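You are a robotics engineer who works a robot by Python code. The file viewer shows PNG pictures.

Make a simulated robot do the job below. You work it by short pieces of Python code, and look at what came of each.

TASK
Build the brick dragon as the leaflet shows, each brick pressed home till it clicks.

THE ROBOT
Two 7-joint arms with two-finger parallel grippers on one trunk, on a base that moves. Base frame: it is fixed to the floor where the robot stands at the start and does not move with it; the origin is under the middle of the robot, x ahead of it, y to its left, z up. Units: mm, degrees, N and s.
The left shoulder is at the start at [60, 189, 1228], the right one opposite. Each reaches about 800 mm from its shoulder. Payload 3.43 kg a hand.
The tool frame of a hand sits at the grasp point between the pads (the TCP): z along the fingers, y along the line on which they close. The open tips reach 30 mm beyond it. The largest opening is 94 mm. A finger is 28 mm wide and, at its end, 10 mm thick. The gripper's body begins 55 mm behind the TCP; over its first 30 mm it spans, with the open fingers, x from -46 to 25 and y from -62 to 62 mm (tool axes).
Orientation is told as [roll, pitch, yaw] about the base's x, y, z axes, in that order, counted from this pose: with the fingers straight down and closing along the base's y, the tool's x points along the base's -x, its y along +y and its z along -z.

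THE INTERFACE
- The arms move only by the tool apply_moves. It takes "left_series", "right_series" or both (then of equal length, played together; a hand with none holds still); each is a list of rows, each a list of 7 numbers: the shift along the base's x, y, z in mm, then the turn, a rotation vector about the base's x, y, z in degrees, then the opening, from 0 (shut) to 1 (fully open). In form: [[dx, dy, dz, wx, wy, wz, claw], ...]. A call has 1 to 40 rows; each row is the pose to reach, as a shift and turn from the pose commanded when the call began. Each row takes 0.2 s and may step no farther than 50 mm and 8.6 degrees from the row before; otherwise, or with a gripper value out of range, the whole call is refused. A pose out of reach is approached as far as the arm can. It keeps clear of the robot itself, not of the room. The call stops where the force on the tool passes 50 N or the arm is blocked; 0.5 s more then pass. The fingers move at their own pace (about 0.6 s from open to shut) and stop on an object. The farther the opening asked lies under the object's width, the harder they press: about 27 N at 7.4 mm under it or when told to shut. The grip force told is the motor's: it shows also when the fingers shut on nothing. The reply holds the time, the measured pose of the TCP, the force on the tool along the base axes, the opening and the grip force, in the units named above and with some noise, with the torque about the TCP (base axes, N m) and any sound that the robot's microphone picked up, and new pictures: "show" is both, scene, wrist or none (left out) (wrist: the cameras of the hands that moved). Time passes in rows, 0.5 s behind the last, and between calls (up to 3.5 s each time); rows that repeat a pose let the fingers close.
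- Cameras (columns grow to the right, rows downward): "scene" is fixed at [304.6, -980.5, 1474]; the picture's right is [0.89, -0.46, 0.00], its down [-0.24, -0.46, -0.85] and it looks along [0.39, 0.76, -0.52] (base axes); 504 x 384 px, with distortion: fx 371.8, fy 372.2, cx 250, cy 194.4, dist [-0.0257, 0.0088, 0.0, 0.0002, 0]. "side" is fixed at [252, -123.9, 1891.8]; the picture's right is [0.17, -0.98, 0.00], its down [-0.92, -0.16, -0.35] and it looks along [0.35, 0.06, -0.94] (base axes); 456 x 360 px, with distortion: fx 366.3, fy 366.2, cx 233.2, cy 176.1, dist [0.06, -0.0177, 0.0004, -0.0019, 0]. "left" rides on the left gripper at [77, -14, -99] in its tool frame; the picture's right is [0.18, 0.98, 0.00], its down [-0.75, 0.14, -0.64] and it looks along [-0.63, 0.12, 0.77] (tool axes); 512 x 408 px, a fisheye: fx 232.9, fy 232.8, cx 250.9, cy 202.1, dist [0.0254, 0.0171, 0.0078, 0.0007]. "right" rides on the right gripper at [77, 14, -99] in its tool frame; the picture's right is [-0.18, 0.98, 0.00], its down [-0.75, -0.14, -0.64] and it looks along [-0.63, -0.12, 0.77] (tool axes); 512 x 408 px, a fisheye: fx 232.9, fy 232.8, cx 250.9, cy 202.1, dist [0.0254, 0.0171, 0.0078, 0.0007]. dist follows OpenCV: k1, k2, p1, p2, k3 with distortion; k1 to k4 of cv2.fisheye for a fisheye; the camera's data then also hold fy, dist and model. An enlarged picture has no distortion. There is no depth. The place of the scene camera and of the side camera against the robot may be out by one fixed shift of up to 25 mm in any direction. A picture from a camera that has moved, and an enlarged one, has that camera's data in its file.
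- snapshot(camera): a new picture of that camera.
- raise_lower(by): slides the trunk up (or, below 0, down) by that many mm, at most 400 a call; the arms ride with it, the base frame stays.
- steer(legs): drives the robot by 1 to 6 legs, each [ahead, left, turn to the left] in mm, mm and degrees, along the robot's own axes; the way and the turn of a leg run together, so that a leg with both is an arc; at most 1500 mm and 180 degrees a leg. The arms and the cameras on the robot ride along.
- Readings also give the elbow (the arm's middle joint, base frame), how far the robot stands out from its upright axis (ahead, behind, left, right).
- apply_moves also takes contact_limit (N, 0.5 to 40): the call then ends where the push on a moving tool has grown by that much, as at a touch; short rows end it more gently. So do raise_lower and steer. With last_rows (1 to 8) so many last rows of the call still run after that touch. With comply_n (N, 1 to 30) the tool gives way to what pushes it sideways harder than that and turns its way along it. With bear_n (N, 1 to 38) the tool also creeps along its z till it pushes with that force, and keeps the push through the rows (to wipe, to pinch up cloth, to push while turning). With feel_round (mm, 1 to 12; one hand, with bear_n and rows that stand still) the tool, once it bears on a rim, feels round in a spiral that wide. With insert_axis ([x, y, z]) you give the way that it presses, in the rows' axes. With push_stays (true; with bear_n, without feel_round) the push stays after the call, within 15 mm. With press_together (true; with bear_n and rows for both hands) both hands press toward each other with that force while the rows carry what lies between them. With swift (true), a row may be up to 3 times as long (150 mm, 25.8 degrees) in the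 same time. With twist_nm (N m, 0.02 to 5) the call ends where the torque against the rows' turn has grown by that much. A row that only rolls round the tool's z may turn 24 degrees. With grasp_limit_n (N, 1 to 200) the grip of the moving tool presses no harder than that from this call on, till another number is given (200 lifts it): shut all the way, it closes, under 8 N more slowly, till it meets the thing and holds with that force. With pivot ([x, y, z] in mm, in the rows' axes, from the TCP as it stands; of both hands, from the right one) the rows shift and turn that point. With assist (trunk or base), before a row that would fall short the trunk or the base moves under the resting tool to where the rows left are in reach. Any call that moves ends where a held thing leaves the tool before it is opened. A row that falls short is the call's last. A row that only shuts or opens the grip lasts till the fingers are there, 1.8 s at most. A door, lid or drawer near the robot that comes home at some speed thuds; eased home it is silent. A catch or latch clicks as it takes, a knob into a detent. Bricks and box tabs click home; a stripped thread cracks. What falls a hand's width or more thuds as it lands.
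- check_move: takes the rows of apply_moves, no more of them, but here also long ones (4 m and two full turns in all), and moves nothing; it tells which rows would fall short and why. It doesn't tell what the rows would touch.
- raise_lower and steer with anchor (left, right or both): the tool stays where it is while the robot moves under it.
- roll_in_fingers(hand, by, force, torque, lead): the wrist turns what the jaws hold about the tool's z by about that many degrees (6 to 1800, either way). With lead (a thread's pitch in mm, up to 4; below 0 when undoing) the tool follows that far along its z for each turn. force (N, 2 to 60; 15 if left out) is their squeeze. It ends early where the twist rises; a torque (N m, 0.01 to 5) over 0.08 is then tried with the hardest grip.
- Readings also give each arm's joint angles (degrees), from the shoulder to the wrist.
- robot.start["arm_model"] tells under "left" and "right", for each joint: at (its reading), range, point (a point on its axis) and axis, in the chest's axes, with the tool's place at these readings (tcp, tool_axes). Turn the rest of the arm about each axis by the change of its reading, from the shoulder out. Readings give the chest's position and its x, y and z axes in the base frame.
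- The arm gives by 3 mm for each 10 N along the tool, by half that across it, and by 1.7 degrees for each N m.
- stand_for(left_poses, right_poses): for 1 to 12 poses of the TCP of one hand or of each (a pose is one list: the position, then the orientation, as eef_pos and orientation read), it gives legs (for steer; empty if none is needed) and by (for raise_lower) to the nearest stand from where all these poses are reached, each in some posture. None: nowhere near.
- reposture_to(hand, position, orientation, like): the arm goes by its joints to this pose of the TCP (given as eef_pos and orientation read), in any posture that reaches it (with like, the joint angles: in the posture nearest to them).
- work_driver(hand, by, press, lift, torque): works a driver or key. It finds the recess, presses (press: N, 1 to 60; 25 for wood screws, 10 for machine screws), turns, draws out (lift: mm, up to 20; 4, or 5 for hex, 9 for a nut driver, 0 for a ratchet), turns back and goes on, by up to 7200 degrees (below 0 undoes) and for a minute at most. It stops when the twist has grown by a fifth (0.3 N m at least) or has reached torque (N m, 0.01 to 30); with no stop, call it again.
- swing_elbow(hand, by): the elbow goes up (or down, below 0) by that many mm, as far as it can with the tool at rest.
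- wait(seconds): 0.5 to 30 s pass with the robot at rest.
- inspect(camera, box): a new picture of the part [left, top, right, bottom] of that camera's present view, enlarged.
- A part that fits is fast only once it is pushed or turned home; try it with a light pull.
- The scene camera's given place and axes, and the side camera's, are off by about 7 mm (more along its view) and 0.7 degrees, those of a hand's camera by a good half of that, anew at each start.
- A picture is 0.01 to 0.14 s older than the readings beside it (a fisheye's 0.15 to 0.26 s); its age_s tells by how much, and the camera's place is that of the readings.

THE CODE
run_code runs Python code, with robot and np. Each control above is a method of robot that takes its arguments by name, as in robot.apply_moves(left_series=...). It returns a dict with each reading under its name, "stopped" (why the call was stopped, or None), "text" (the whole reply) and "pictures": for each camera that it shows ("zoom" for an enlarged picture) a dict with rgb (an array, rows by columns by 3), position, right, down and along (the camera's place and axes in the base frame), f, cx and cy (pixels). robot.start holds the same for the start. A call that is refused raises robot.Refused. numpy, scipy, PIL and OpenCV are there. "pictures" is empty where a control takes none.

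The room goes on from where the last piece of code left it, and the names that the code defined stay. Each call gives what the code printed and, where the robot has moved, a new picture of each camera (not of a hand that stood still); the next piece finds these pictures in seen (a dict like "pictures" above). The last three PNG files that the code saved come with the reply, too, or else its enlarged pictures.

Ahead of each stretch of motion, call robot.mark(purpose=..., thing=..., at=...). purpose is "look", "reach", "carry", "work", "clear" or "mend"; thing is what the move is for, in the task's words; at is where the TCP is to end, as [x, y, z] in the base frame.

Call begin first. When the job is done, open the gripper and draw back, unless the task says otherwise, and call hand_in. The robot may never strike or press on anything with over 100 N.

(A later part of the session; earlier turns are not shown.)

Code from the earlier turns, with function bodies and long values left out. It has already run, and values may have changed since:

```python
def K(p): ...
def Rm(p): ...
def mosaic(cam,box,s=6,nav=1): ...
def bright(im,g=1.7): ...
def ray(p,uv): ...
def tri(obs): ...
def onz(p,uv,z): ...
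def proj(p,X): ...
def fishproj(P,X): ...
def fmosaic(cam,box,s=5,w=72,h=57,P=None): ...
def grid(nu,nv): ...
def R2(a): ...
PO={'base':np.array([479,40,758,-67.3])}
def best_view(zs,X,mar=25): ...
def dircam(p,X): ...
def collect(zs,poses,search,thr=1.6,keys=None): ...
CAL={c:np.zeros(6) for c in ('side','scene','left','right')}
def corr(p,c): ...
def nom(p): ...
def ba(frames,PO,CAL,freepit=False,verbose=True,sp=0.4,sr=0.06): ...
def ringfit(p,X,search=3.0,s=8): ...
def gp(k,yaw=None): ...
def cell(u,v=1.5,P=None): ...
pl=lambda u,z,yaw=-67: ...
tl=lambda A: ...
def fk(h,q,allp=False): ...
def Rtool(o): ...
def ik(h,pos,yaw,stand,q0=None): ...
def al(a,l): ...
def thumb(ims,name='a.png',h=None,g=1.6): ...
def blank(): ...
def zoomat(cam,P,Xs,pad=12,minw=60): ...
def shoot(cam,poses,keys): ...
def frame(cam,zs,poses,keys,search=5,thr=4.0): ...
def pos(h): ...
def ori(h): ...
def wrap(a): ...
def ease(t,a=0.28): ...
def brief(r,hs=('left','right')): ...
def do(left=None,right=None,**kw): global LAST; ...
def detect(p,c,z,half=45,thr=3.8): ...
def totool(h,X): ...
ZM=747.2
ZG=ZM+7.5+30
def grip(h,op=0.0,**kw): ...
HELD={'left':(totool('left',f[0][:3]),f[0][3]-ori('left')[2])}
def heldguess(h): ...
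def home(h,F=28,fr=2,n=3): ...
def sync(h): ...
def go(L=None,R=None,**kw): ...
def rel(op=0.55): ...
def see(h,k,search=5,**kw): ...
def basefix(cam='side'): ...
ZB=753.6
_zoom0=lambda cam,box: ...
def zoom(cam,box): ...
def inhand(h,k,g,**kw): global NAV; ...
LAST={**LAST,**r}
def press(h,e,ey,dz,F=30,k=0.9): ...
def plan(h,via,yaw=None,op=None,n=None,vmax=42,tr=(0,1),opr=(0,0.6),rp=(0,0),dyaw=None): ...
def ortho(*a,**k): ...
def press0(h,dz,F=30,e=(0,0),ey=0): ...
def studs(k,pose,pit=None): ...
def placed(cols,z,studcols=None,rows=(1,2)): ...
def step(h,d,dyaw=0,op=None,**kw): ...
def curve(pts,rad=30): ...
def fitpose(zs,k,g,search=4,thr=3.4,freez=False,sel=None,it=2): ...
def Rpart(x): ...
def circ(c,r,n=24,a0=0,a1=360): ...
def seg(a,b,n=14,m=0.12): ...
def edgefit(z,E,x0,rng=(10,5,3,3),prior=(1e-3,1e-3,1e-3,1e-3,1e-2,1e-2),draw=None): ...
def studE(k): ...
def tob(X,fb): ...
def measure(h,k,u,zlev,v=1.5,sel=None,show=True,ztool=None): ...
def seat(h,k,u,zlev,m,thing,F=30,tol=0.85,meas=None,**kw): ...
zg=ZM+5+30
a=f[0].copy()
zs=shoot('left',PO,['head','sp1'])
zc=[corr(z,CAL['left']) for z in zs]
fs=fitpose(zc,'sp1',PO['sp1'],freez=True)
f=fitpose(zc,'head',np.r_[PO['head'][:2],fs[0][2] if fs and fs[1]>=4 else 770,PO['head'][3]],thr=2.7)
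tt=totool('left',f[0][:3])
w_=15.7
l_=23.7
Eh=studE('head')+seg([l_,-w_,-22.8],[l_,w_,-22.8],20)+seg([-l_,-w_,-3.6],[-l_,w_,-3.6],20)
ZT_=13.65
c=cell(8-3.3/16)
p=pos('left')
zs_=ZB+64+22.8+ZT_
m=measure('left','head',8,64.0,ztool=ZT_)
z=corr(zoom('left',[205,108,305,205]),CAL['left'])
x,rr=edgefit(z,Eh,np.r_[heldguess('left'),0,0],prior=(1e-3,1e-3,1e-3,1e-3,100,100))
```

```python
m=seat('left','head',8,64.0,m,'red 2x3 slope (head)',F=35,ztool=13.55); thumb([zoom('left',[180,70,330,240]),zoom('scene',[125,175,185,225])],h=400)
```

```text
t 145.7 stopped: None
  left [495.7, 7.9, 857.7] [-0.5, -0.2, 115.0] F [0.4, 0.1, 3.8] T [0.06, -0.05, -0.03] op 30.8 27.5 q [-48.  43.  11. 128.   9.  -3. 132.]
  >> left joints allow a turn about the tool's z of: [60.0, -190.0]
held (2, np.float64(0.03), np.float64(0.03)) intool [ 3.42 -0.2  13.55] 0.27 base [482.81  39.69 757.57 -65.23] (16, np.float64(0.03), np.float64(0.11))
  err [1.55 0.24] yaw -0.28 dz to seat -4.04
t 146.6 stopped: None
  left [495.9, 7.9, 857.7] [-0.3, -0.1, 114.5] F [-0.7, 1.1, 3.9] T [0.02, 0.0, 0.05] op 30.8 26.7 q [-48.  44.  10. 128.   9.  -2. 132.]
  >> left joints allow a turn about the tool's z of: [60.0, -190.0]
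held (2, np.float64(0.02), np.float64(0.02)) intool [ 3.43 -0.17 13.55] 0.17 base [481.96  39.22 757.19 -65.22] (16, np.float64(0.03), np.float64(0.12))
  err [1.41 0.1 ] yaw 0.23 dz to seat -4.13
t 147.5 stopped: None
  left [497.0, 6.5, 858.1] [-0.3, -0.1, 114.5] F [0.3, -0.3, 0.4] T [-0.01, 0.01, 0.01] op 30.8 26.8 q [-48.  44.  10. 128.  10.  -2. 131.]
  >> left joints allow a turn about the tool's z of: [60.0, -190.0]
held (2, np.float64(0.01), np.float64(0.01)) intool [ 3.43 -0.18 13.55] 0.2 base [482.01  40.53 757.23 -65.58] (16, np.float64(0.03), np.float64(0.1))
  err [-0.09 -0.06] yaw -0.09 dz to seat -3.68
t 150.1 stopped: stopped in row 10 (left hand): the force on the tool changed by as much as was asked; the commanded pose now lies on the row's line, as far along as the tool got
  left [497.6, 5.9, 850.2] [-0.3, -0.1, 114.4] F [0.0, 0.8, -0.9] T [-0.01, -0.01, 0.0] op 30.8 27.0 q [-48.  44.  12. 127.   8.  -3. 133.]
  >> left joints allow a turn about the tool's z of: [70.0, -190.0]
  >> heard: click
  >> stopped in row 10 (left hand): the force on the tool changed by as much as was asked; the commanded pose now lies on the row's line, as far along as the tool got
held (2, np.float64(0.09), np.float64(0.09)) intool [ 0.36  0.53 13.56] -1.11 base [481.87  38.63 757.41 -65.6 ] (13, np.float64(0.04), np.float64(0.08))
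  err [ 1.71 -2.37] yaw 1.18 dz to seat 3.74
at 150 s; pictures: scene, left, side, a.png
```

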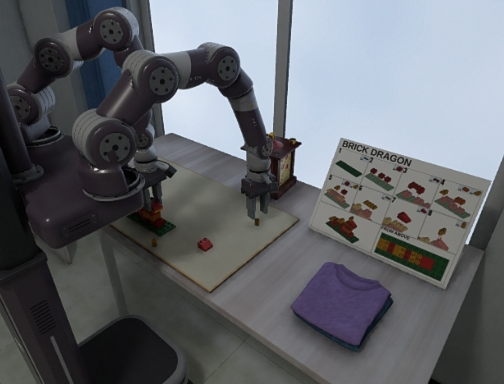

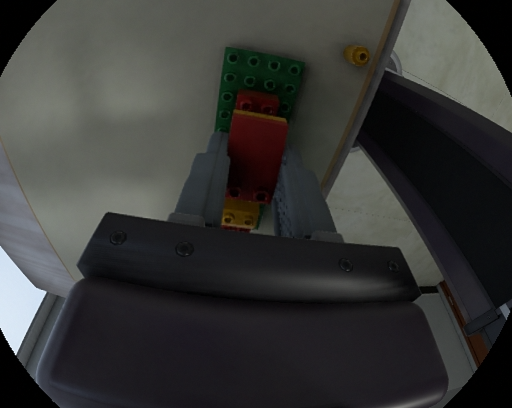

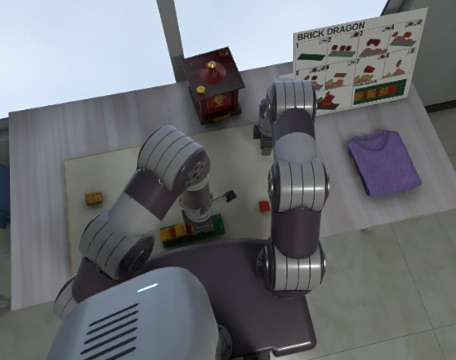

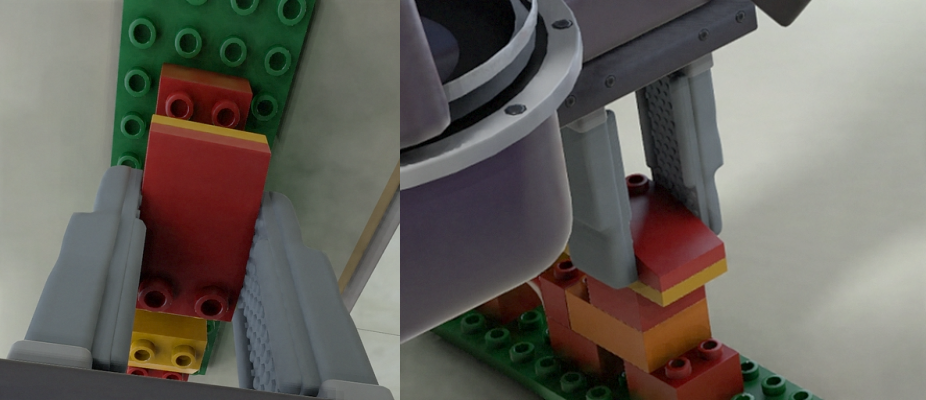

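```python
m=measure('left','head',8,64.0,ztool=9.8,show=False)
placed([7,8,9],83.2,[7])
f,zs=see('right','h2'); a=f[0]; p=pos('left')
robot.mark(purpose='clear',thing='red 2x3 slope (head)',at=[440,320,930])
go(dict(pre=rel(0.55),via=[[p[0],p[1],905],[440,320,930]]),dict(via=[[a[0],a[1],ZG+15],[a[0],a[1],ZG+2]],op=0.36))
basefix('side'); 
for cam in('side','scene'):
    zs=shoot(cam,PO,['h1','sp2']); print([fitpose([corr(z,CAL[cam]) for z in zs],k,PO[k]) for k in('h1','sp2')],PO['h1'],PO['sp2'])
def campose(h,keys):
    zs=shoot(h,PO,keys); f=frame(h,zs,PO,keys,5,3.6); print(len(f['obs']),{o[0] for o in f['obs']},f.get('d')); return f
sync('right'); fr=campose('right',['base','h1','h2','sp2'])
f,zs=see('right','h2'); print(totool('right',f[0][:3]))
thumb([zoom('right',[205,115,305,195]),zoom('scene',[125,175,185,235]),zoom('scene',[235,190,285,235])],h=450)
```

```text
held (2, np.float64(0.02), np.float64(0.02)) intool [ 3.34 -0.14  9.79] 0.01 base [481.87  38.63 757.41 -65.61] (13, np.float64(0.04), np.float64(0.08))
  err [-0.14  0.08] yaw 0.06 dz to seat -0.01
h2 (array([ 783.76, -138.38,  769.95,    0.  ]), 1, np.float64(0.0), np.float64(0.0)) was [ 784.67 -137.99  769.95    0.  ]
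t 155.4 stopped: None
  left [440.7, 322.1, 931.2] [-0.3, 0.0, 114.7] F [-0.1, -0.2, 0.7] T [0.01, 0.05, -0.02] op 51.7 0.0 q [ 22.  34.  -1. 140.   1.   7.  70.]
  right [783.9, -138.4, 785.9] [0.1, -0.1, 100.1] F [-0.7, -0.1, -0.5] T [0.01, 0.01, 0.05] op 34.3 0.1 q [ 10.  53.  30.  77.   0.  20. -89.]
  >> left joints allow a turn about the tool's z of: [240.0, -100.0]
  >> right joints allow a turn about the tool's z of: [260.0, -80.0]
base side (array([480.99,  40.09, 757.18, -65.47]), 19, np.float64(0.07), np.float64(0.26))
[None, (array([ 596.5 , -167.26,  769.97,  111.83]), 2, np.float64(0.01), np.float64(0.01))] [465.67 -92.18 769.95  -0.  ] [ 596.32 -167.24  769.97  111.72]
[(array([465.66, -92.24, 769.95,  -0.  ]), 1, np.float64(0.0), np.float64(0.0)), (array([ 596.4 , -167.18,  769.97,  111.65]), 2, np.float64(0.02), np.float64(0.02))] [465.67 -92.18 769.95  -0.  ] [ 596.32 -167.24  769.97  111.72]
24 {'h2', 'base', 'sp2'} [ 1.93 -0.14  0.7  -0.06  0.   -0.02]
h2 (array([ 786.53, -138.06,  769.95,    0.  ]), 1, np.float64(0.0), np.float64(0.0)) was [ 784.67 -137.99  769.95    0.  ]
[ 0.2  -1.39 17.34]
at 155 s; pictures: scene, right, left, side, a.png
```

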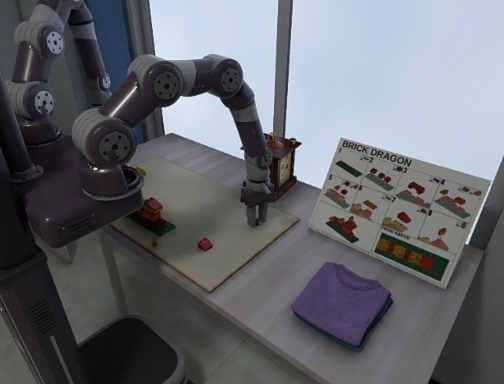

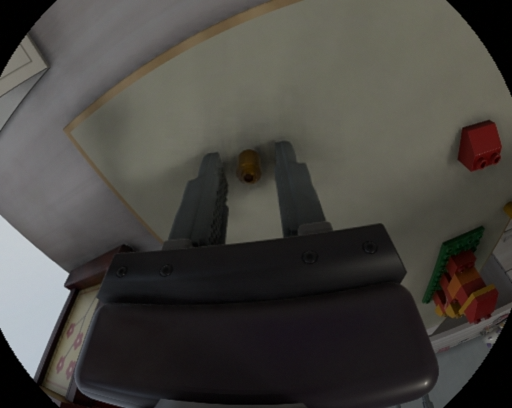

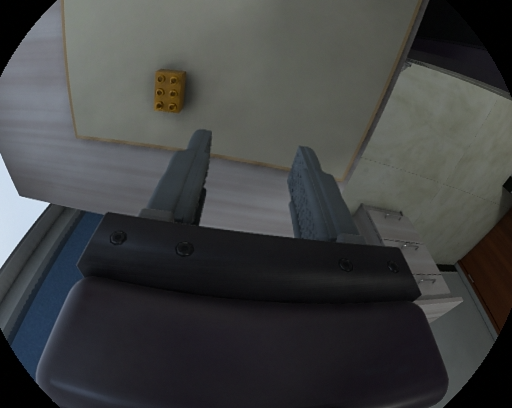

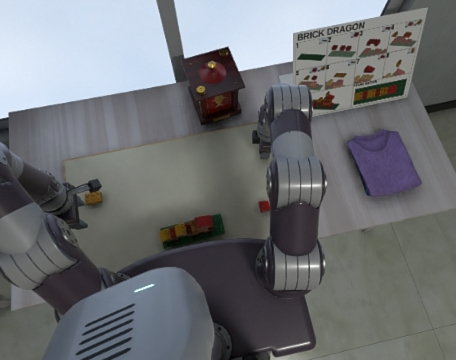

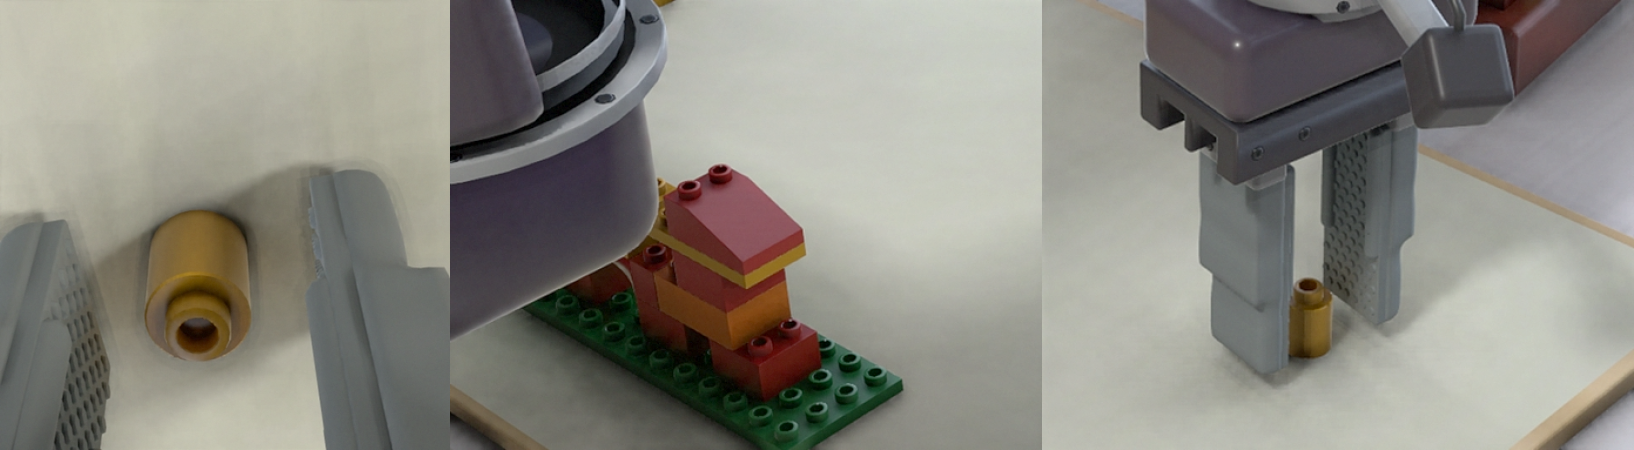

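```python
robot.mark(purpose='reach',thing='yellow round brick (horn)',at=[*map(float,pos('right'))])
d=Rtool(ori('right'))@np.array([0,-0.8,0.5])
do(None,[[*map(float,d),0,0,0,0.25],[*map(float,d),0,0,0,0.0],[*map(float,d),0,0,0,0.0]]); sync('right')
fr=campose('right',['base','h1','sp2'])
NAV=6; z0=zoom('right',[212,130,290,192]); NAV=1
z=corr(z0,CAL['right']); zq=corr(z0,CAL['right']+fr['d']); dzc=zq['position'][2]-z['position'][2]; print('cam dz',dzc)
def hornE(R=7.8):
    return studE('h2')+circ([0,0,-3.6],R,12,140,220)+circ([0,0,-3.6],R,12,-40,40)+circ([0,0,-22.8],R,16,-50,50)
g=np.r_[fitpose([z],'h2',np.r_[PO['h2'][:2],769.95-dzc,0],thr=2.7)[0][:3],ori('right')[2]+180]; print(g,totool('right',g[:3]))
for R in(7.6,7.7,7.8,7.9):
    x,rr=edgefit(z,hornE(R),np.r_[g,0,0],rng=(6,4,3),prior=(1e-3,1e-3,100,100,.1,.1),draw='a.png' if R==7.8 else None); print(R,x,rr,totool('right',x[:3]))
```

```text
t 156.4 stopped: None
  right [783.6, -137.3, 785.9] [0.2, -0.1, 100.1] F [0.3, 0.2, 1.6] T [0.02, 0.0, 0.02] op 14.5 26.4 q [ 10.  53.  30.  77.   0.  20. -89.]
  >> right joints allow a turn about the tool's z of: [260.0, -80.0]
22 {'base', 'sp2'} [ 1.23 -0.74  0.78 -0.14  0.03  0.21]
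cam dz -1.0749647620195901
[ 784.74 -138.52  771.02  280.12] [ 1.15 -0.54 15.17]
7.6 [ 784.74 -138.58  771.03  280.12   -0.44    0.04] 0.38191369859661095 [ 1.2  -0.53 15.17]
7.7 [ 784.73 -138.52  771.02  280.12   -0.24   -0.02] 0.64028801527952 [ 1.14 -0.54 15.17]
7.8 [ 784.74 -138.52  771.03  280.12    0.12   -0.03] 0.6376467585022909 [ 1.15 -0.54 15.17]
7.9 [ 784.75 -138.54  771.03  280.12    0.56    0.03] 0.3941317688293169 [ 1.17 -0.54 15.17]
at 156 s; pictures: scene, right, side, a.png
```

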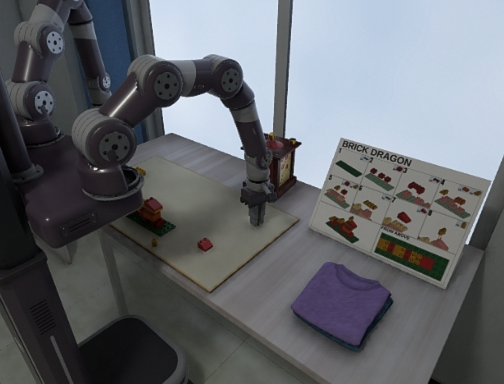

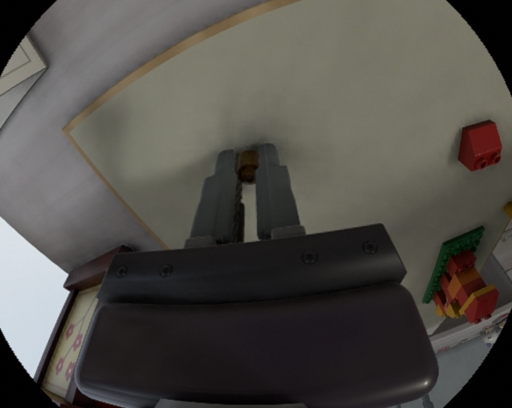

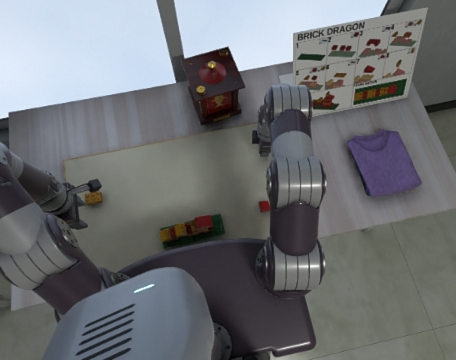

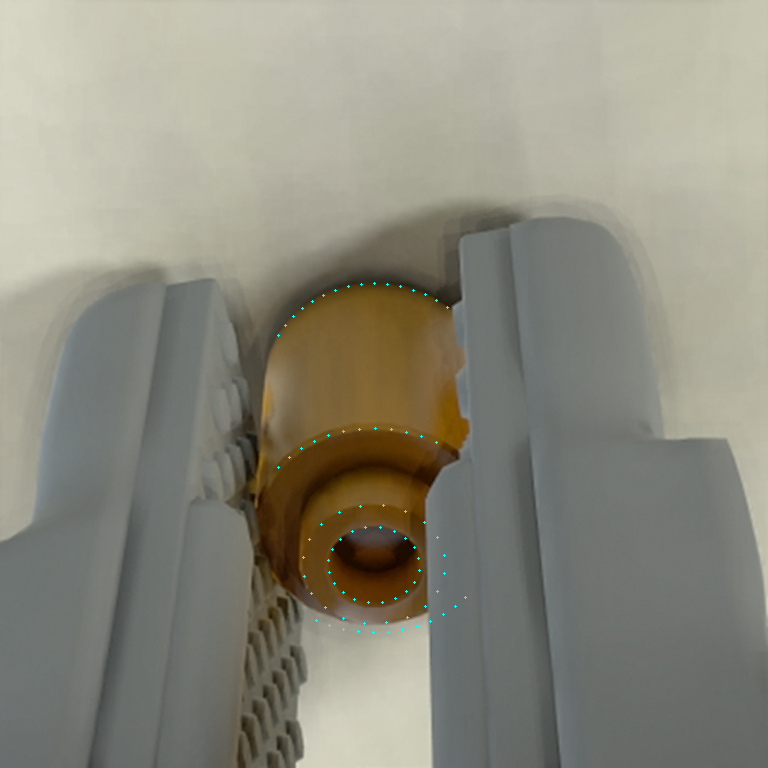

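```python
ZH=15.5; HELD['right']=(np.array([0.95,-0.54,ZH]),180.)
yw=PO['base'][3]+180; c=cell(7,2)-(Rtool([0,0,yw])@HELD['right'][0])[:2]; p=pos('right'); zs_=ZB+83.2+22.8+ZH
robot.mark(purpose='carry',thing='yellow round brick (horn)',at=[float(c[0]),float(c[1]),float(zs_)])
go(None,dict(via=[[p[0],p[1],850],[620,-45,908],[c[0],c[1],908],[c[0],c[1],zs_+9]],yaw=yw,tr=(0.1,0.8),post=[0.0]))
sync('right')
def mhorn(k,v,draw=None,zt=None):
    global NAV
    h='right'; zt=ZH if zt is None else zt; HELD[h][0][2]=zt
    NAV=6; z=corr(zoom(h,[212,125,290,195]),CAL[h]); NAV=1
    g=heldguess(h); g[3]=ori(h)[2]+180
    x,rr=edgefit(z,hornE(7.7),np.r_[g,0,0],rng=(14,8,4,3),prior=(1e-3,1e-3,100,100,.3,.3),draw=draw)
    HELD[h]=(totool(h,x[:3]),180.); bot=x[:3]+Rpart(x)@[0,0,-22.8]
    zb=shoot(h,PO,['base']); fb=fitpose([corr(q,CAL[h]) for q in zb],'base',PO['base'],freez=True,thr=3.8)
    e=cell(7,v,P=fb[0])-bot[:2]; dz=fb[0][2]+83.2+19.2-x[2]
    print('horn intool',HELD[h][0],'tilt',x[4:],round(rr,2),'base',fb[0],fb[1:]); print('  err',e,'dz',round(dz,2)); return e,0.,dz
m=mhorn('h2',2,'b.png'); thumb([zoom('scene',[125,165,185,225])],h=450)
```

```text
t 160.3 stopped: None
  right [499.6, 23.3, 884.7] [0.0, -0.1, 114.4] F [0.1, 0.1, 0.0] T [-0.02, -0.01, -0.02] op 14.5 27.1 q [-42.  18.  42. 114.   1.   6. -52.]
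  >> right joints allow a turn about the tool's z of: [60.0, -250.0]
horn intool [ 0.98 -0.6  15.5 ] tilt [-0.47 -0.05] 0.5 base [480.73  39.38 756.45 -65.38] (16, np.float64(0.06), np.float64(0.22))
  err [-0.94 -1.94] dz -9.25
at 160 s; pictures: scene, right, side, b.png, a.png
```

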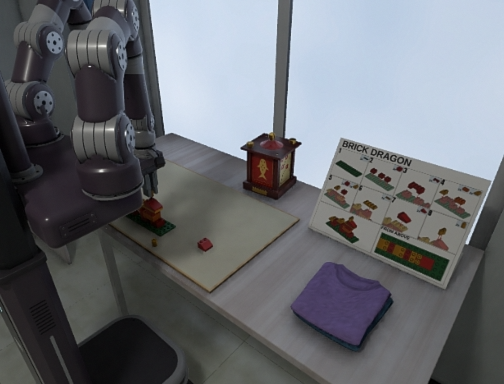

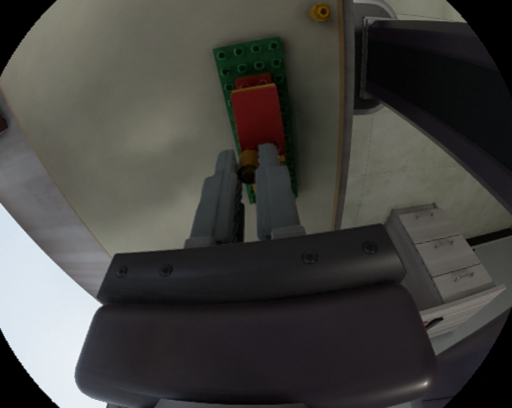

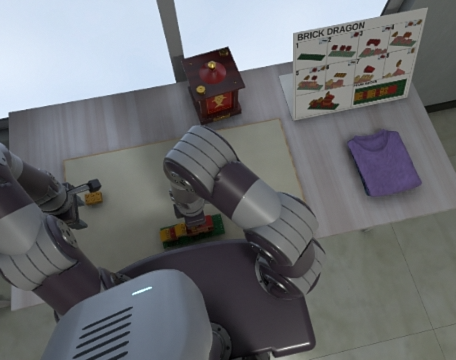

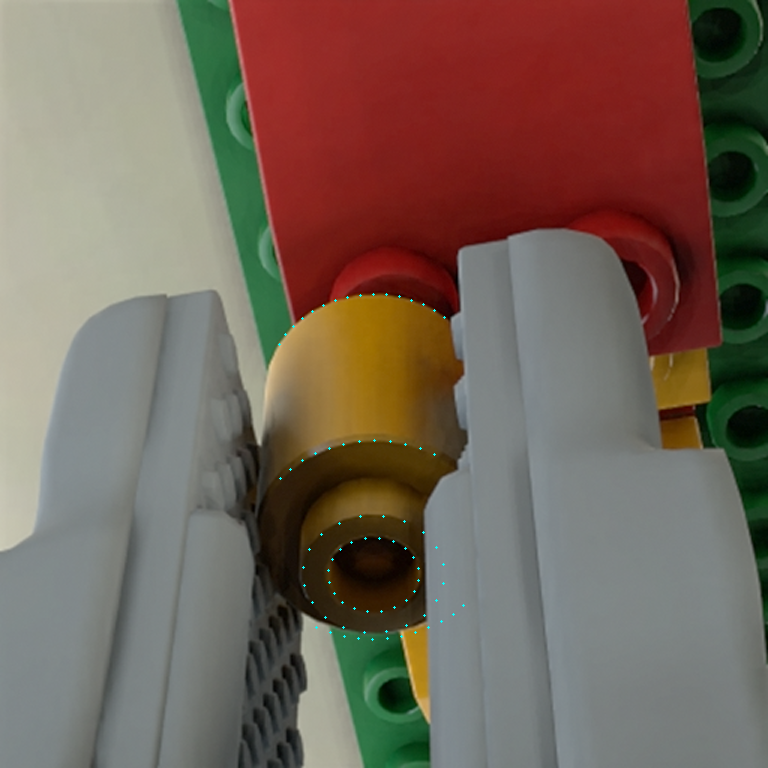

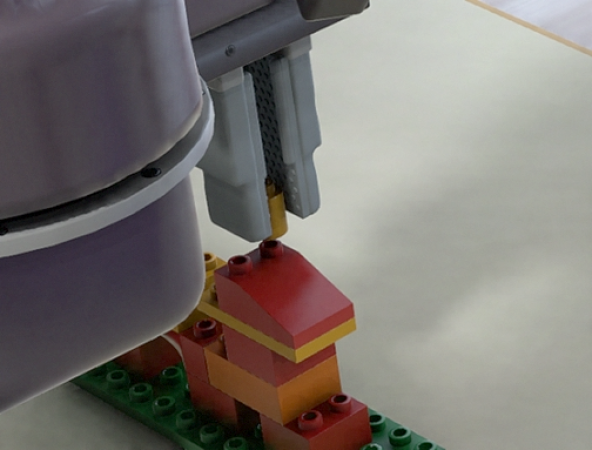

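```python
z=corr(zoom('right',[212,125,290,195]),CAL['right'])
zb=shoot('right',PO,['base']); fb=fitpose([corr(q,CAL['right']) for q in zb],'base',PO['base'],freez=True,thr=3.8)[0]
for u in((721,343),(713,250),(295,322)): print(tob(onz(z,np.array(u)/1.5-.5,fb[2]-3.6+83.2),fb))
m=seat('right','h2',7,83.2,m,'yellow round brick (horn)',F=20,tol=0.75,meas=lambda:mhorn('h2',2))
thumb([zoom('right',[205,115,305,195]),zoom('scene',[125,165,185,225])],h=450)
```

```text
[104.84   8.29  83.2 ]
[112.5    8.24  83.2 ]
[112.31  39.37  83.2 ]
t 161.1 stopped: None
  right [499.1, 20.6, 879.5] [0.0, -0.1, 114.4] F [-0.7, 0.2, -0.3] T [-0.01, -0.01, 0.0] op 14.5 26.1 q [-42.  19.  42. 114.   2.   5. -53.]
  >> right joints allow a turn about the tool's z of: [60.0, -250.0]
horn intool [ 0.97 -0.58 15.5 ] tilt [-0.49  0.16] 0.47 base [482.72  38.35 758.66 -65.36] (16, np.float64(0.06), np.float64(0.29))
  err [-0.38  1.39] dz -4.79
t 162.0 stopped: None
  right [498.2, 21.9, 879.6] [0.0, -0.1, 114.4] F [0.4, -0.5, -0.2] T [0.04, 0.0, 0.0] op 14.5 27.1 q [-42.  19.  42. 113.   2.   6. -53.]
  >> right joints allow a turn about the tool's z of: [60.0, -250.0]
horn intool [ 0.97 -0.6  15.5 ] tilt [-0.51 -0.07] 0.47 base [482.14  40.18 757.55 -65.46] (16, np.float64(0.06), np.float64(0.21))
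  err [0.29 0.63] dz -4.24
t 162.9 stopped: None
  right [498.8, 22.7, 879.6] [0.0, -0.1, 114.4] F [0.2, -0.1, 0.2] T [0.01, 0.04, -0.01] op 14.5 27.1 q [-42.  19.  42. 113.   2.   6. -53.]
  >> right joints allow a turn about the tool's z of: [60.0, -250.0]
horn intool [ 0.97 -0.59 15.5 ] tilt [-0.53  0.02] 0.45 base [483.69  38.94 757.7  -65.52] (15, np.float64(0.07), np.float64(0.19))
  err [-0.1   0.38] dz -4.08
t 164.8 stopped: stopped in row 7 (right hand): the force on the tool changed by as much as was asked; the commanded pose now lies on the row's line, as far along as the tool got
  right [499.2, 23.2, 876.6] [0.0, -0.1, 114.4] F [0.3, 0.6, 3.8] T [-0.04, 0.0, 0.04] op 14.5 27.3 q [-42.  20.  42. 113.   2.   5. -53.]
  >> right joints allow a turn about the tool's z of: [60.0, -250.0]
  >> heard: click
  >> stopped in row 7 (right hand): the force on the tool changed by as much as was asked; the commanded pose now lies on the row's line, as far along as the tool got
horn intool [ 0.93 -0.69 15.5 ] tilt [-0.54 -0.35] 0.49 base [481.07  39.5  757.48 -65.4 ] (16, np.float64(0.04), np.float64(0.28))
  err [-0.14 -0.15] dz -0.08
at 165 s; pictures: scene, right, side, a.png
```

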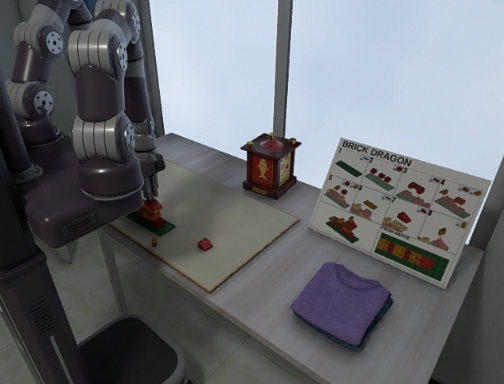

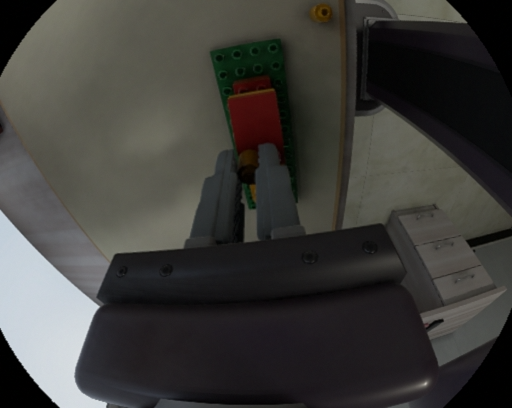

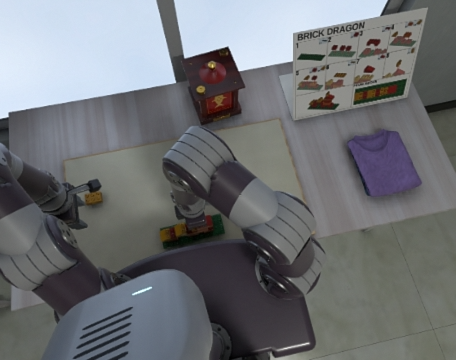

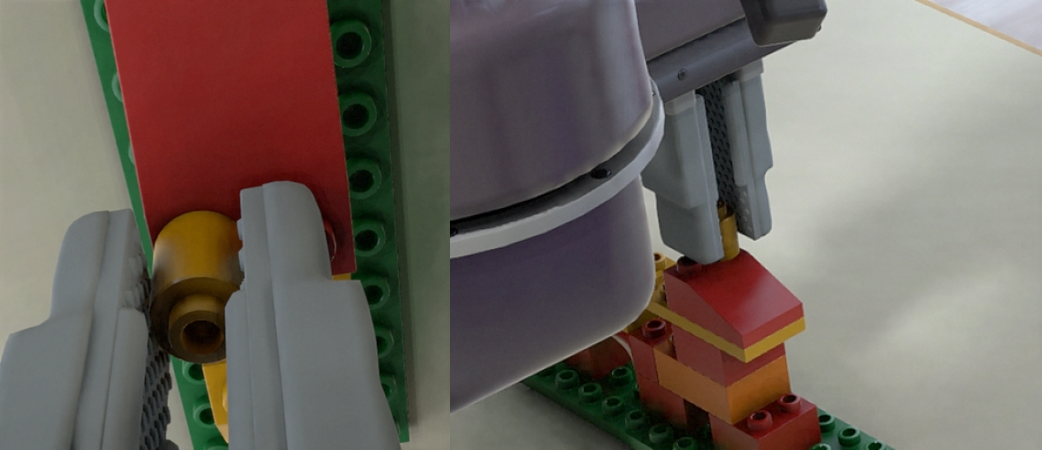

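```python
a=PO['h1']; p=pos('right'); c=cell(7,1)
def chk(name,**kw):
    rows=plan('right',**kw); r=robot.check_move(right_series=rows); print(name,len(rows),r['text'][:700]); return rows
for yw in (114,90,150,60,24):
    chk(f'pick {yw}',via=[[p[0],p[1],915],[a[0],a[1],905],[a[0],a[1],786]],yaw=yw,tr=(0.15,0.8))
for yw in (24.6,204.6):
    chk(f'place {yw}',via=[[p[0],p[1],915],[c[0]-5.5,c[1]-2.5,915],[c[0]-5.5,c[1]-2.5,872]],yaw=yw,tr=(0.1,0.7))
print(LAST['chest position'],LAST['trunk travel left (down, up)']); blank()
```

```text
pick 114 10 right hand would fall short: row 5, 6, 7, 8, 9, 10 (row 5: the arm would meet the robot's body; short by 32.0 mm and 0.0 degrees; the last pose is in reach with the trunk moved by 50.0 mm; with assist the robot looks for a place from which the rows are in reach)
pick 90 10 right hand would fall short: row 5, 6, 7, 8, 9, 10 (row 5: the arm would meet the robot's body; short by 35.0 mm and 5.0 degrees; the last pose is in reach with the trunk moved by 50.0 mm; with assist the robot looks for a place from which the rows are in reach)
pick 150 10 right hand would fall short: row 5, 6, 7, 8, 9, 10 (row 5: the arm would meet the robot's body; short by 40.0 mm and 8.0 degrees; the last pose is in reach with the trunk moved by 50.0 mm; with assist the robot looks for a place from which the rows are in reach)
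pick 60 14 right hand would fall short: row 6, 7, 8, 9, 10, 11, 12, 13, 14 (row 6: the arm would meet the robot's body; short by 19.0 mm and 6.0 degrees; the last pose is in reach with the trunk moved by 50.0 mm; with assist the robot looks for a place from which the rows are in reach)
pick 24 23 right hand would fall short: row 9, 10, 11, 12, 13, 14, 15, 16, 17, 18, 19, 20, 21, 22, 23 (row 9: the arm would meet the robot's body; short by 14.0 mm and 7.0 degrees; the last pose is in reach with the trunk moved by 50.0 mm; with assist the robot looks for a place from which the rows are in reach)
place 24.6 24 right hand would fall short: row 11, 12, 13, 14, 15, 16, 17, 18, 19, 20, 21, 22, 23, 24 (row 11: the arm would meet the robot's body; short by 5.0 mm and 7.0 degrees; the last pose is in reach with the trunk moved by 50.0 mm; with assist the robot looks for a place from which the rows are in reach)
place 204.6 24 every row is in reach
[254.0, -64.8, 1153.6] [-727.0, 263.0]
at 165 s; pictures: scene, side, a.png
```

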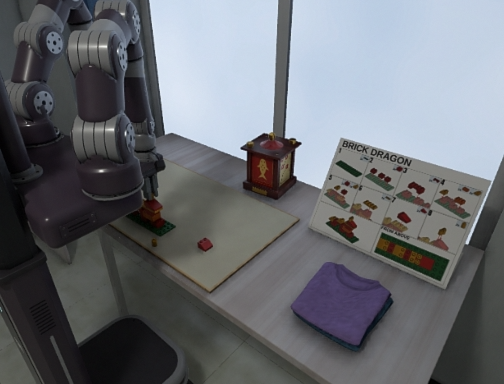

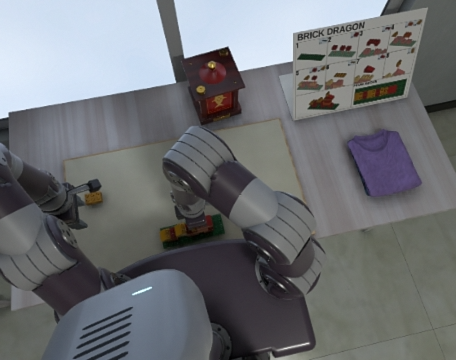

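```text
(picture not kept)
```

```python
for up in (110,150,190):
    for yw in (24.6,70,114):
        r1=plan('right',via=[[a[0],a[1],900-up],[a[0],a[1],786-up]],yaw=yw,tr=(0.0,0.85))
        print(up,yw,robot.check_move(right_series=r1)['text'][:200])
    r2=plan('right',via=[[a[0],a[1],786-up],[a[0],a[1],915-up],[c[0]-5.5,c[1]-2.5,915-up],[c[0]-5.5,c[1]-2.5,872-up]],yaw=24.6,tr=(0.0,0.9))
    print(up,'full',len(r2),robot.check_move(right_series=r2)['text'][:200])
blank()
```

```text
110 24.6 right hand would fall short: row 9, 10, 11, 12, 13, 14, 15, 16, 17, 18 (row 9: the arm would meet the robot's body; short by 4.0 mm and 1.0 degrees; another posture of the arm reaches the last pose; w
110 70 right hand would fall short: row 5, 6, 7, 8, 9, 10 (row 5: the arm would meet the robot's body; short by 14.0 mm and 2.0 degrees; another posture of the arm reaches the last pose; with assist the robo
110 114 right hand would fall short: row 5, 6, 7, 8, 9, 10 (row 5: the arm would meet the robot's body; short by 14.0 mm and 0.0 degrees; another posture of the arm reaches the last pose; with assist the robo
110 full 17 right hand would fall short: row 10, 11, 12 (row 10: the arm would meet the robot's body; short by 35.0 mm and 7.0 degrees; another posture of the arm reaches the last pose; with assist the robot look
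150 24.6 right hand would fall short: row 10, 11 (row 10: the arm would meet the robot's body; short by 17.0 mm and 6.0 degrees; another posture of the arm reaches the last pose; with assist the robot looks fo
150 70 right hand would fall short: row 6, 7 (row 6: the arm would meet the robot's body; short by 25.0 mm and 4.0 degrees; another posture of the arm reaches the last pose; with assist the robot looks for a
150 114 right hand would fall short: row 6, 7 (row 6: the arm would meet the robot's body; short by 25.0 mm and 0.0 degrees; another posture of the arm reaches the last pose; with assist the robot looks for a
150 full 18 right hand would fall short: row 12 (row 12: the arm would meet the robot's body; short by 35.0 mm and 7.0 degrees; another posture of the arm reaches the last pose; with assist the robot looks for a 
190 24.6 every row is in reach
190 70 every row is in reach
190 114 every row is in reach
190 full 19 every row is in reach
at 165 s; pictures: scene, side, a.png
```

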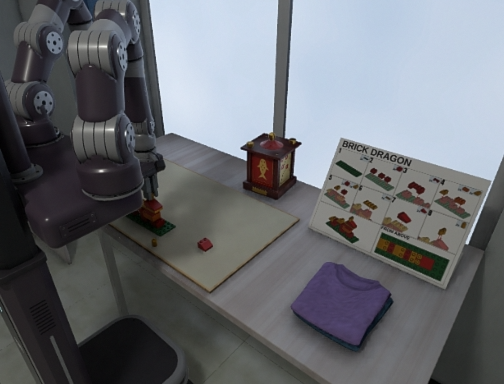

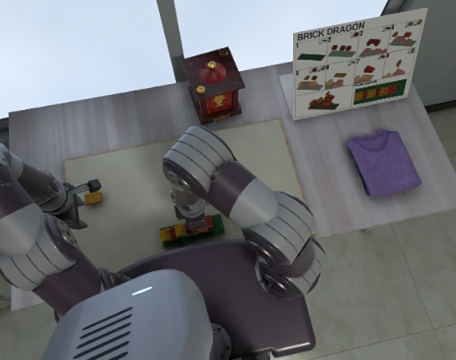

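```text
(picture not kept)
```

```python
sft=R2(21.7)@[110,0]; A=a[:2]+sft; Cc=c-[5.5,2.5]+sft
ok=True
for via in ([[p[0],p[1],915],[*A,900],[*A,786]],[[p[0],p[1],915],[*A,900],[*A,786],[*A,915],[*Cc,915],[*Cc,872]]):
    t=robot.check_move(right_series=plan('right',via=via,yaw=24.6,tr=(0.1,0.5 if len(via)>3 else 0.85)))['text']; print(t[:200]); ok&='every row' in t
if ok:
    robot.mark(purpose='clear',thing='yellow round brick (horn)',at=[float(p[0]),float(p[1]),920])
    go(None,dict(pre=rel(0.36),via=[[p[0],p[1],920]]))
    robot.mark(purpose='reach',thing='yellow round brick (second horn)',at=[float(a[0]),float(a[1]),786])
    r=robot.steer(legs=[[-110,0,0]]); LAST={**LAST,**r}; brief(r)
    placed([7],102.4,rows=(2,))
    basefix('side'); basefix('scene')
    for cam in('side','scene'):
        zs=shoot(cam,PO,['h1']); print(fitpose([corr(z,CAL[cam]) for z in zs],'h1',PO['h1']))
thumb([zoom('scene',[115,175,185,255])],h=500)
```

```text
every row is in reach
every row is in reach
t 166.2 stopped: None
  right [499.6, 22.8, 920.7] [0.0, -0.1, 114.4] F [0.9, 0.2, -0.4] T [-0.01, 0.02, 0.01] op 33.6 0.1 q [-42.  12.  38. 117.   1.  12. -52.]
  >> right joints allow a turn about the tool's z of: [60.0, -120.0]
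t 167.6 stopped: None
  left [340.4, 282.5, 930.1] [-0.1, 0.1, 114.7] F [-0.4, -0.9, 0.5] T [-0.01, 0.02, 0.02] op 51.7 0.1 q [ 22.  34.  -1. 140.   1.   7.  71.]
  right [399.4, -15.3, 919.4] [-0.1, 0.0, 114.5] F [0.4, -0.7, -0.5] T [-0.01, 0.03, 0.01] op 33.6 0.0 q [-42.  12.  38. 117.  -1.  12. -50.]
base side (array([480.85,  40.32, 757.18, -65.31]), 5, np.float64(0.1), np.float64(0.16))
base scene (array([480.42,  40.27, 757.18, -65.38]), 20, np.float64(0.12), np.float64(0.38))
None
(array([465.61, -92.27, 769.95,  -0.  ]), 1, np.float64(0.0), np.float64(0.0))
at 168 s; pictures: scene, right, left, side, a.png
```

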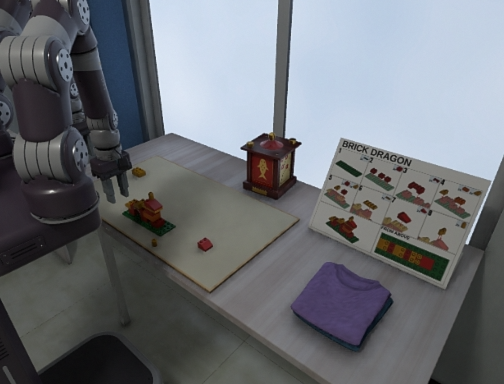

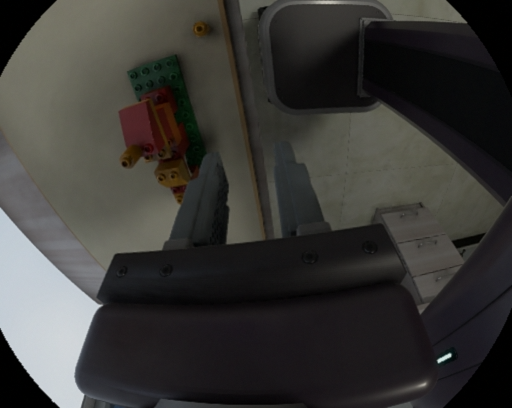

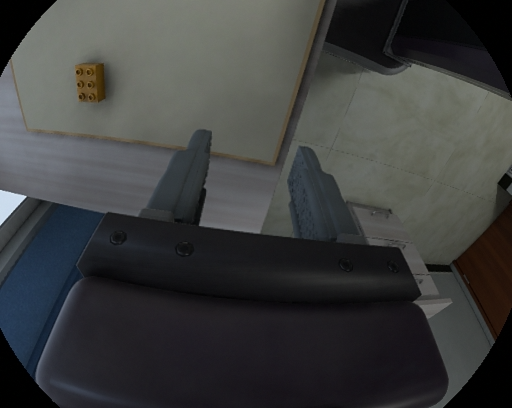

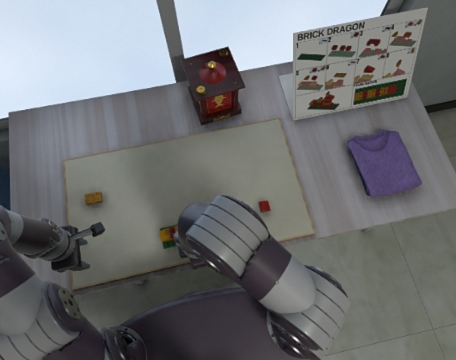

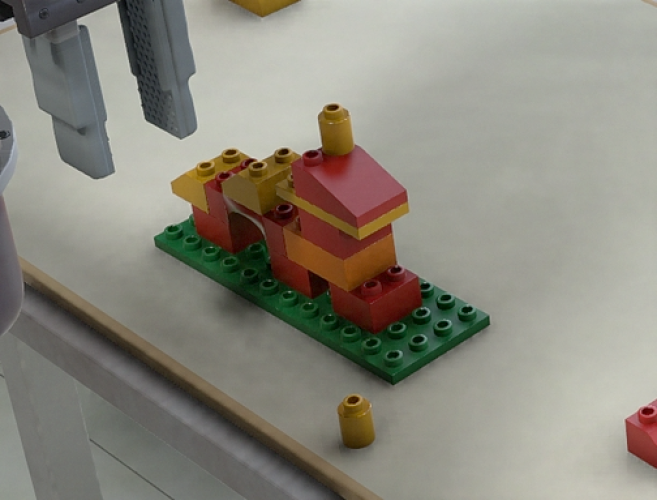

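```python
sync('right'); yw=PO['base'][3]+90; a=PO['h1']; off=np.array([-5.0,-0.55,0]); t_=a[:2]-(Rtool([0,0,yw])@off)[:2]
go(None,dict(via=[[t_[0],t_[1],860],[t_[0],t_[1],784.5]],yaw=yw,tr=(0,0.9),post=[0.36]))
sync('right'); fr=campose('right',['base','h1','sp2'])
f,zs=see('right','h1'); print(totool('right',f[0][:3]))
thumb([zoom('right',[205,115,305,205]),zoom('scene',[125,205,185,255])],h=450)
```

```text
t 171.2 stopped: None
  right [458.2, -94.3, 786.5] [0.1, 0.1, 24.8] F [0.5, -0.6, 0.4] T [-0.04, -0.04, 0.01] op 33.6 0.1 q [-21.  17.  77.  85.  -0.   1.  18.]
  >> right joints allow a turn about the tool's z of: [310.0, -350.0]
19 {'h1', 'base'} [-1.03  0.43  1.21 -0.24  0.2   0.08]
h1 (array([464.29, -91.81, 769.95,  -0.  ]), 1, np.float64(0.0), np.float64(0.0)) was [465.67 -92.18 769.95  -0.  ]
[-7.92 -1.24 15.64]
at 171 s; pictures: scene, right, side, a.png
```

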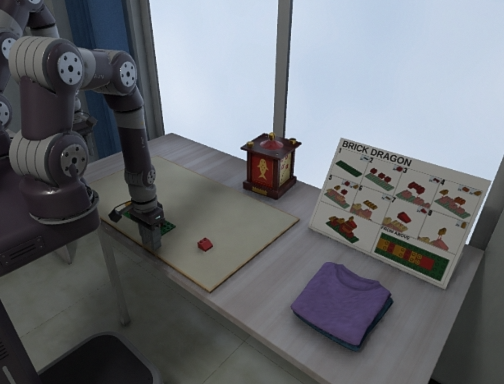

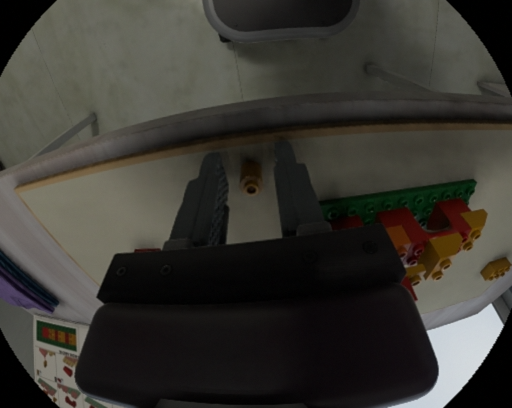

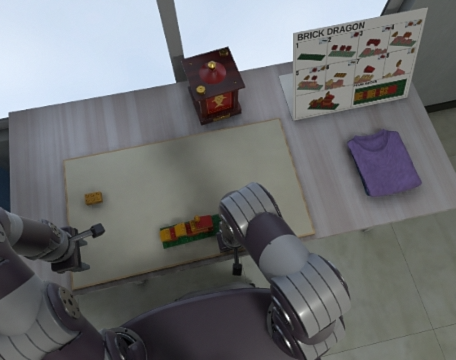

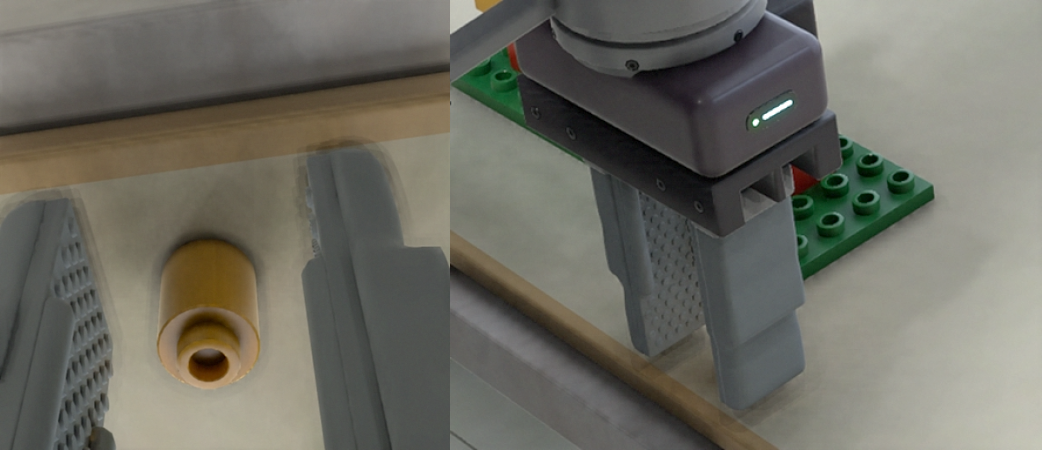

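```python
d=Rtool(ori('right'))@np.array([-2.3,-0.7,0.3])
do(None,[[*map(float,d),0,0,0,0.3],[*map(float,d),0,0,0,0.0],[*map(float,d),0,0,0,0.0]]); sync('right')
zb=shoot('right',PO,['base']); fb=fitpose([corr(q,CAL['right']) for q in zb],'base',PO['base'],freez=True,thr=3.8); print(fb)
fr=campose('right',['base','sp2']); 
NAV=6; z0=zoom('right',[212,135,290,205]); NAV=1
z=corr(z0,CAL['right']); zq=corr(z0,CAL['right']+fr['d']); dzc=zq['position'][2]-z['position'][2]; print('cam dz',dzc)
g=np.r_[fitpose([z],'h1',np.r_[PO['h1'][:2],769.95-dzc,0],thr=2.7)[0][:3],ori('right')[2]+180]
x,rr=edgefit(z,hornE(7.7),np.r_[g,0,0],rng=(6,4,3),prior=(1e-3,1e-3,100,100,.3,.3),draw='a.png'); print(x,rr,totool('right',x[:3]))
```

```text
t 172.1 stopped: None
  right [459.1, -94.1, 785.7] [0.0, 0.1, 24.8] F [0.5, -1.0, 0.1] T [0.05, -0.02, -0.03] op 14.4 27.2 q [-20.  18.  76.  84.  -0.   2.  18.]
  >> right joints allow a turn about the tool's z of: [310.0, -350.0]
(array([480.59,  40.19, 757.83, -65.4 ]), 20, np.float64(0.11), np.float64(0.33))
20 {'base'} [-0.42 -0.85  0.84 -0.13  0.17 -0.02]
cam dz -1.1861274591092297
[466.26 -91.97 771.14 204.73  -0.16  -0.45] 0.45803847531350517 [-6.65 -0.69 14.41]
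at 172 s; pictures: scene, right, side, a.png
```

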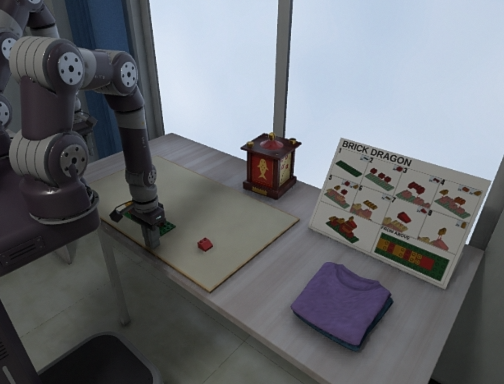

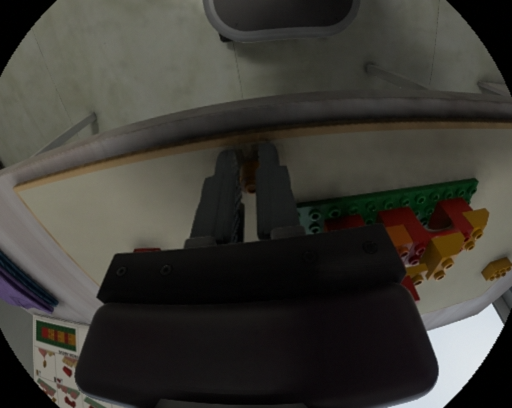

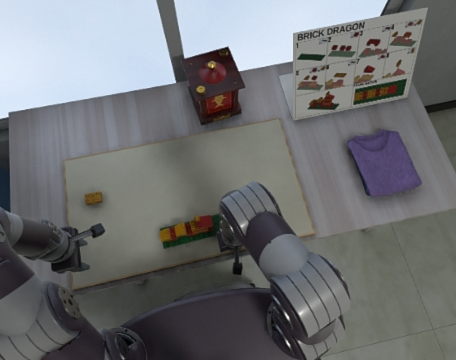

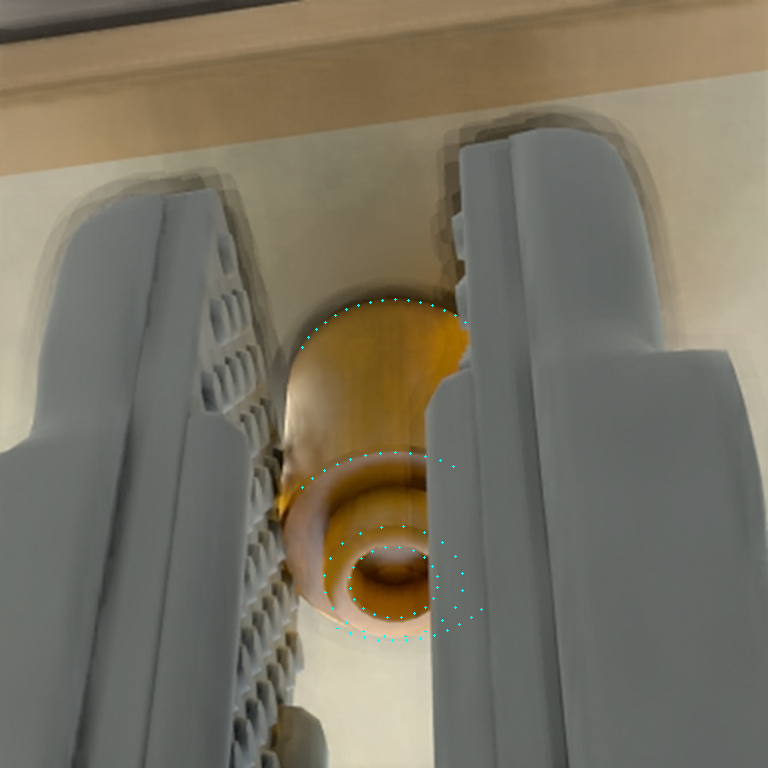

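```python
ZH=14.8; HELD['right']=(np.array([-6.9,-0.65,ZH]),180.)
c=cell(7,1-3.5/16)-(Rtool([0,0,yw])@HELD['right'][0])[:2]; p=pos('right'); zs_=ZB+83.2+22.8+ZH
robot.mark(purpose='carry',thing='yellow round brick (second horn)',at=[*map(float,cell(7,1)-(Rtool([0,0,yw])@HELD['right'][0])[:2]),float(zs_)])
go(None,dict(via=[[p[0],p[1],912],[c[0],c[1],912],[c[0],c[1],zs_+9]],yaw=yw,post=[0.0]))
sync('right')
def mhorn(k,v,draw=None,zt=None):
    global NAV
    h='right'; zt=ZH if zt is None else zt; HELD[h][0][2]=zt
    NAV=6; z=corr(zoom(h,[212,135,290,205]),CAL[h]); NAV=1
    g=heldguess(h); g[3]=ori(h)[2]+180
    x,rr=edgefit(z,hornE(7.7),np.r_[g,0,0],rng=(8,6,4,3),prior=(1e-3,1e-3,100,100,.3,.3),draw=draw)
    HELD[h]=(totool(h,x[:3]),180.); bot=x[:3]+Rpart(x)@[0,0,-22.8]
    zb=shoot(h,PO,['base']); fb=fitpose([corr(q,CAL[h]) for q in zb],'base',PO['base'],freez=True,thr=3.8)
    e=cell(7,v,P=fb[0])-bot[:2]; dz=fb[0][2]+83.2+19.2-x[2]
    print('horn intool',HELD[h][0],'tilt',x[4:],round(rr,2),'base',fb[0],fb[1:]); print('  err',e,'in u,v',R2(-fb[0][3])@e,'dz',round(dz,2)); return e,0.,dz
m=mhorn('h1',1,'b.png'); thumb([zoom('scene',[125,165,185,225])],h=450)
```

```text
t 174.5 stopped: None
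  right [473.8, 12.7, 882.6] [-0.1, -0.2, 24.7] F [-0.4, -0.3, -0.2] T [0.0, 0.01, 0.02] op 14.4 26.7 q [-33.  14.  58.  86.  -1.  22.  30.]
  >> right joints allow a turn about the tool's z of: [140.0, -200.0]
horn intool [-6.96 -0.76 14.8 ] tilt [-0.39 -0.41] 0.75 base [480.22  40.16 756.08 -65.39] (22, np.float64(0.07), np.float64(0.13))
  err [ 3.61 -0.16] in u,v [1.65 3.22] dz -8.28
at 175 s; pictures: scene, right, side, b.png, a.png
```

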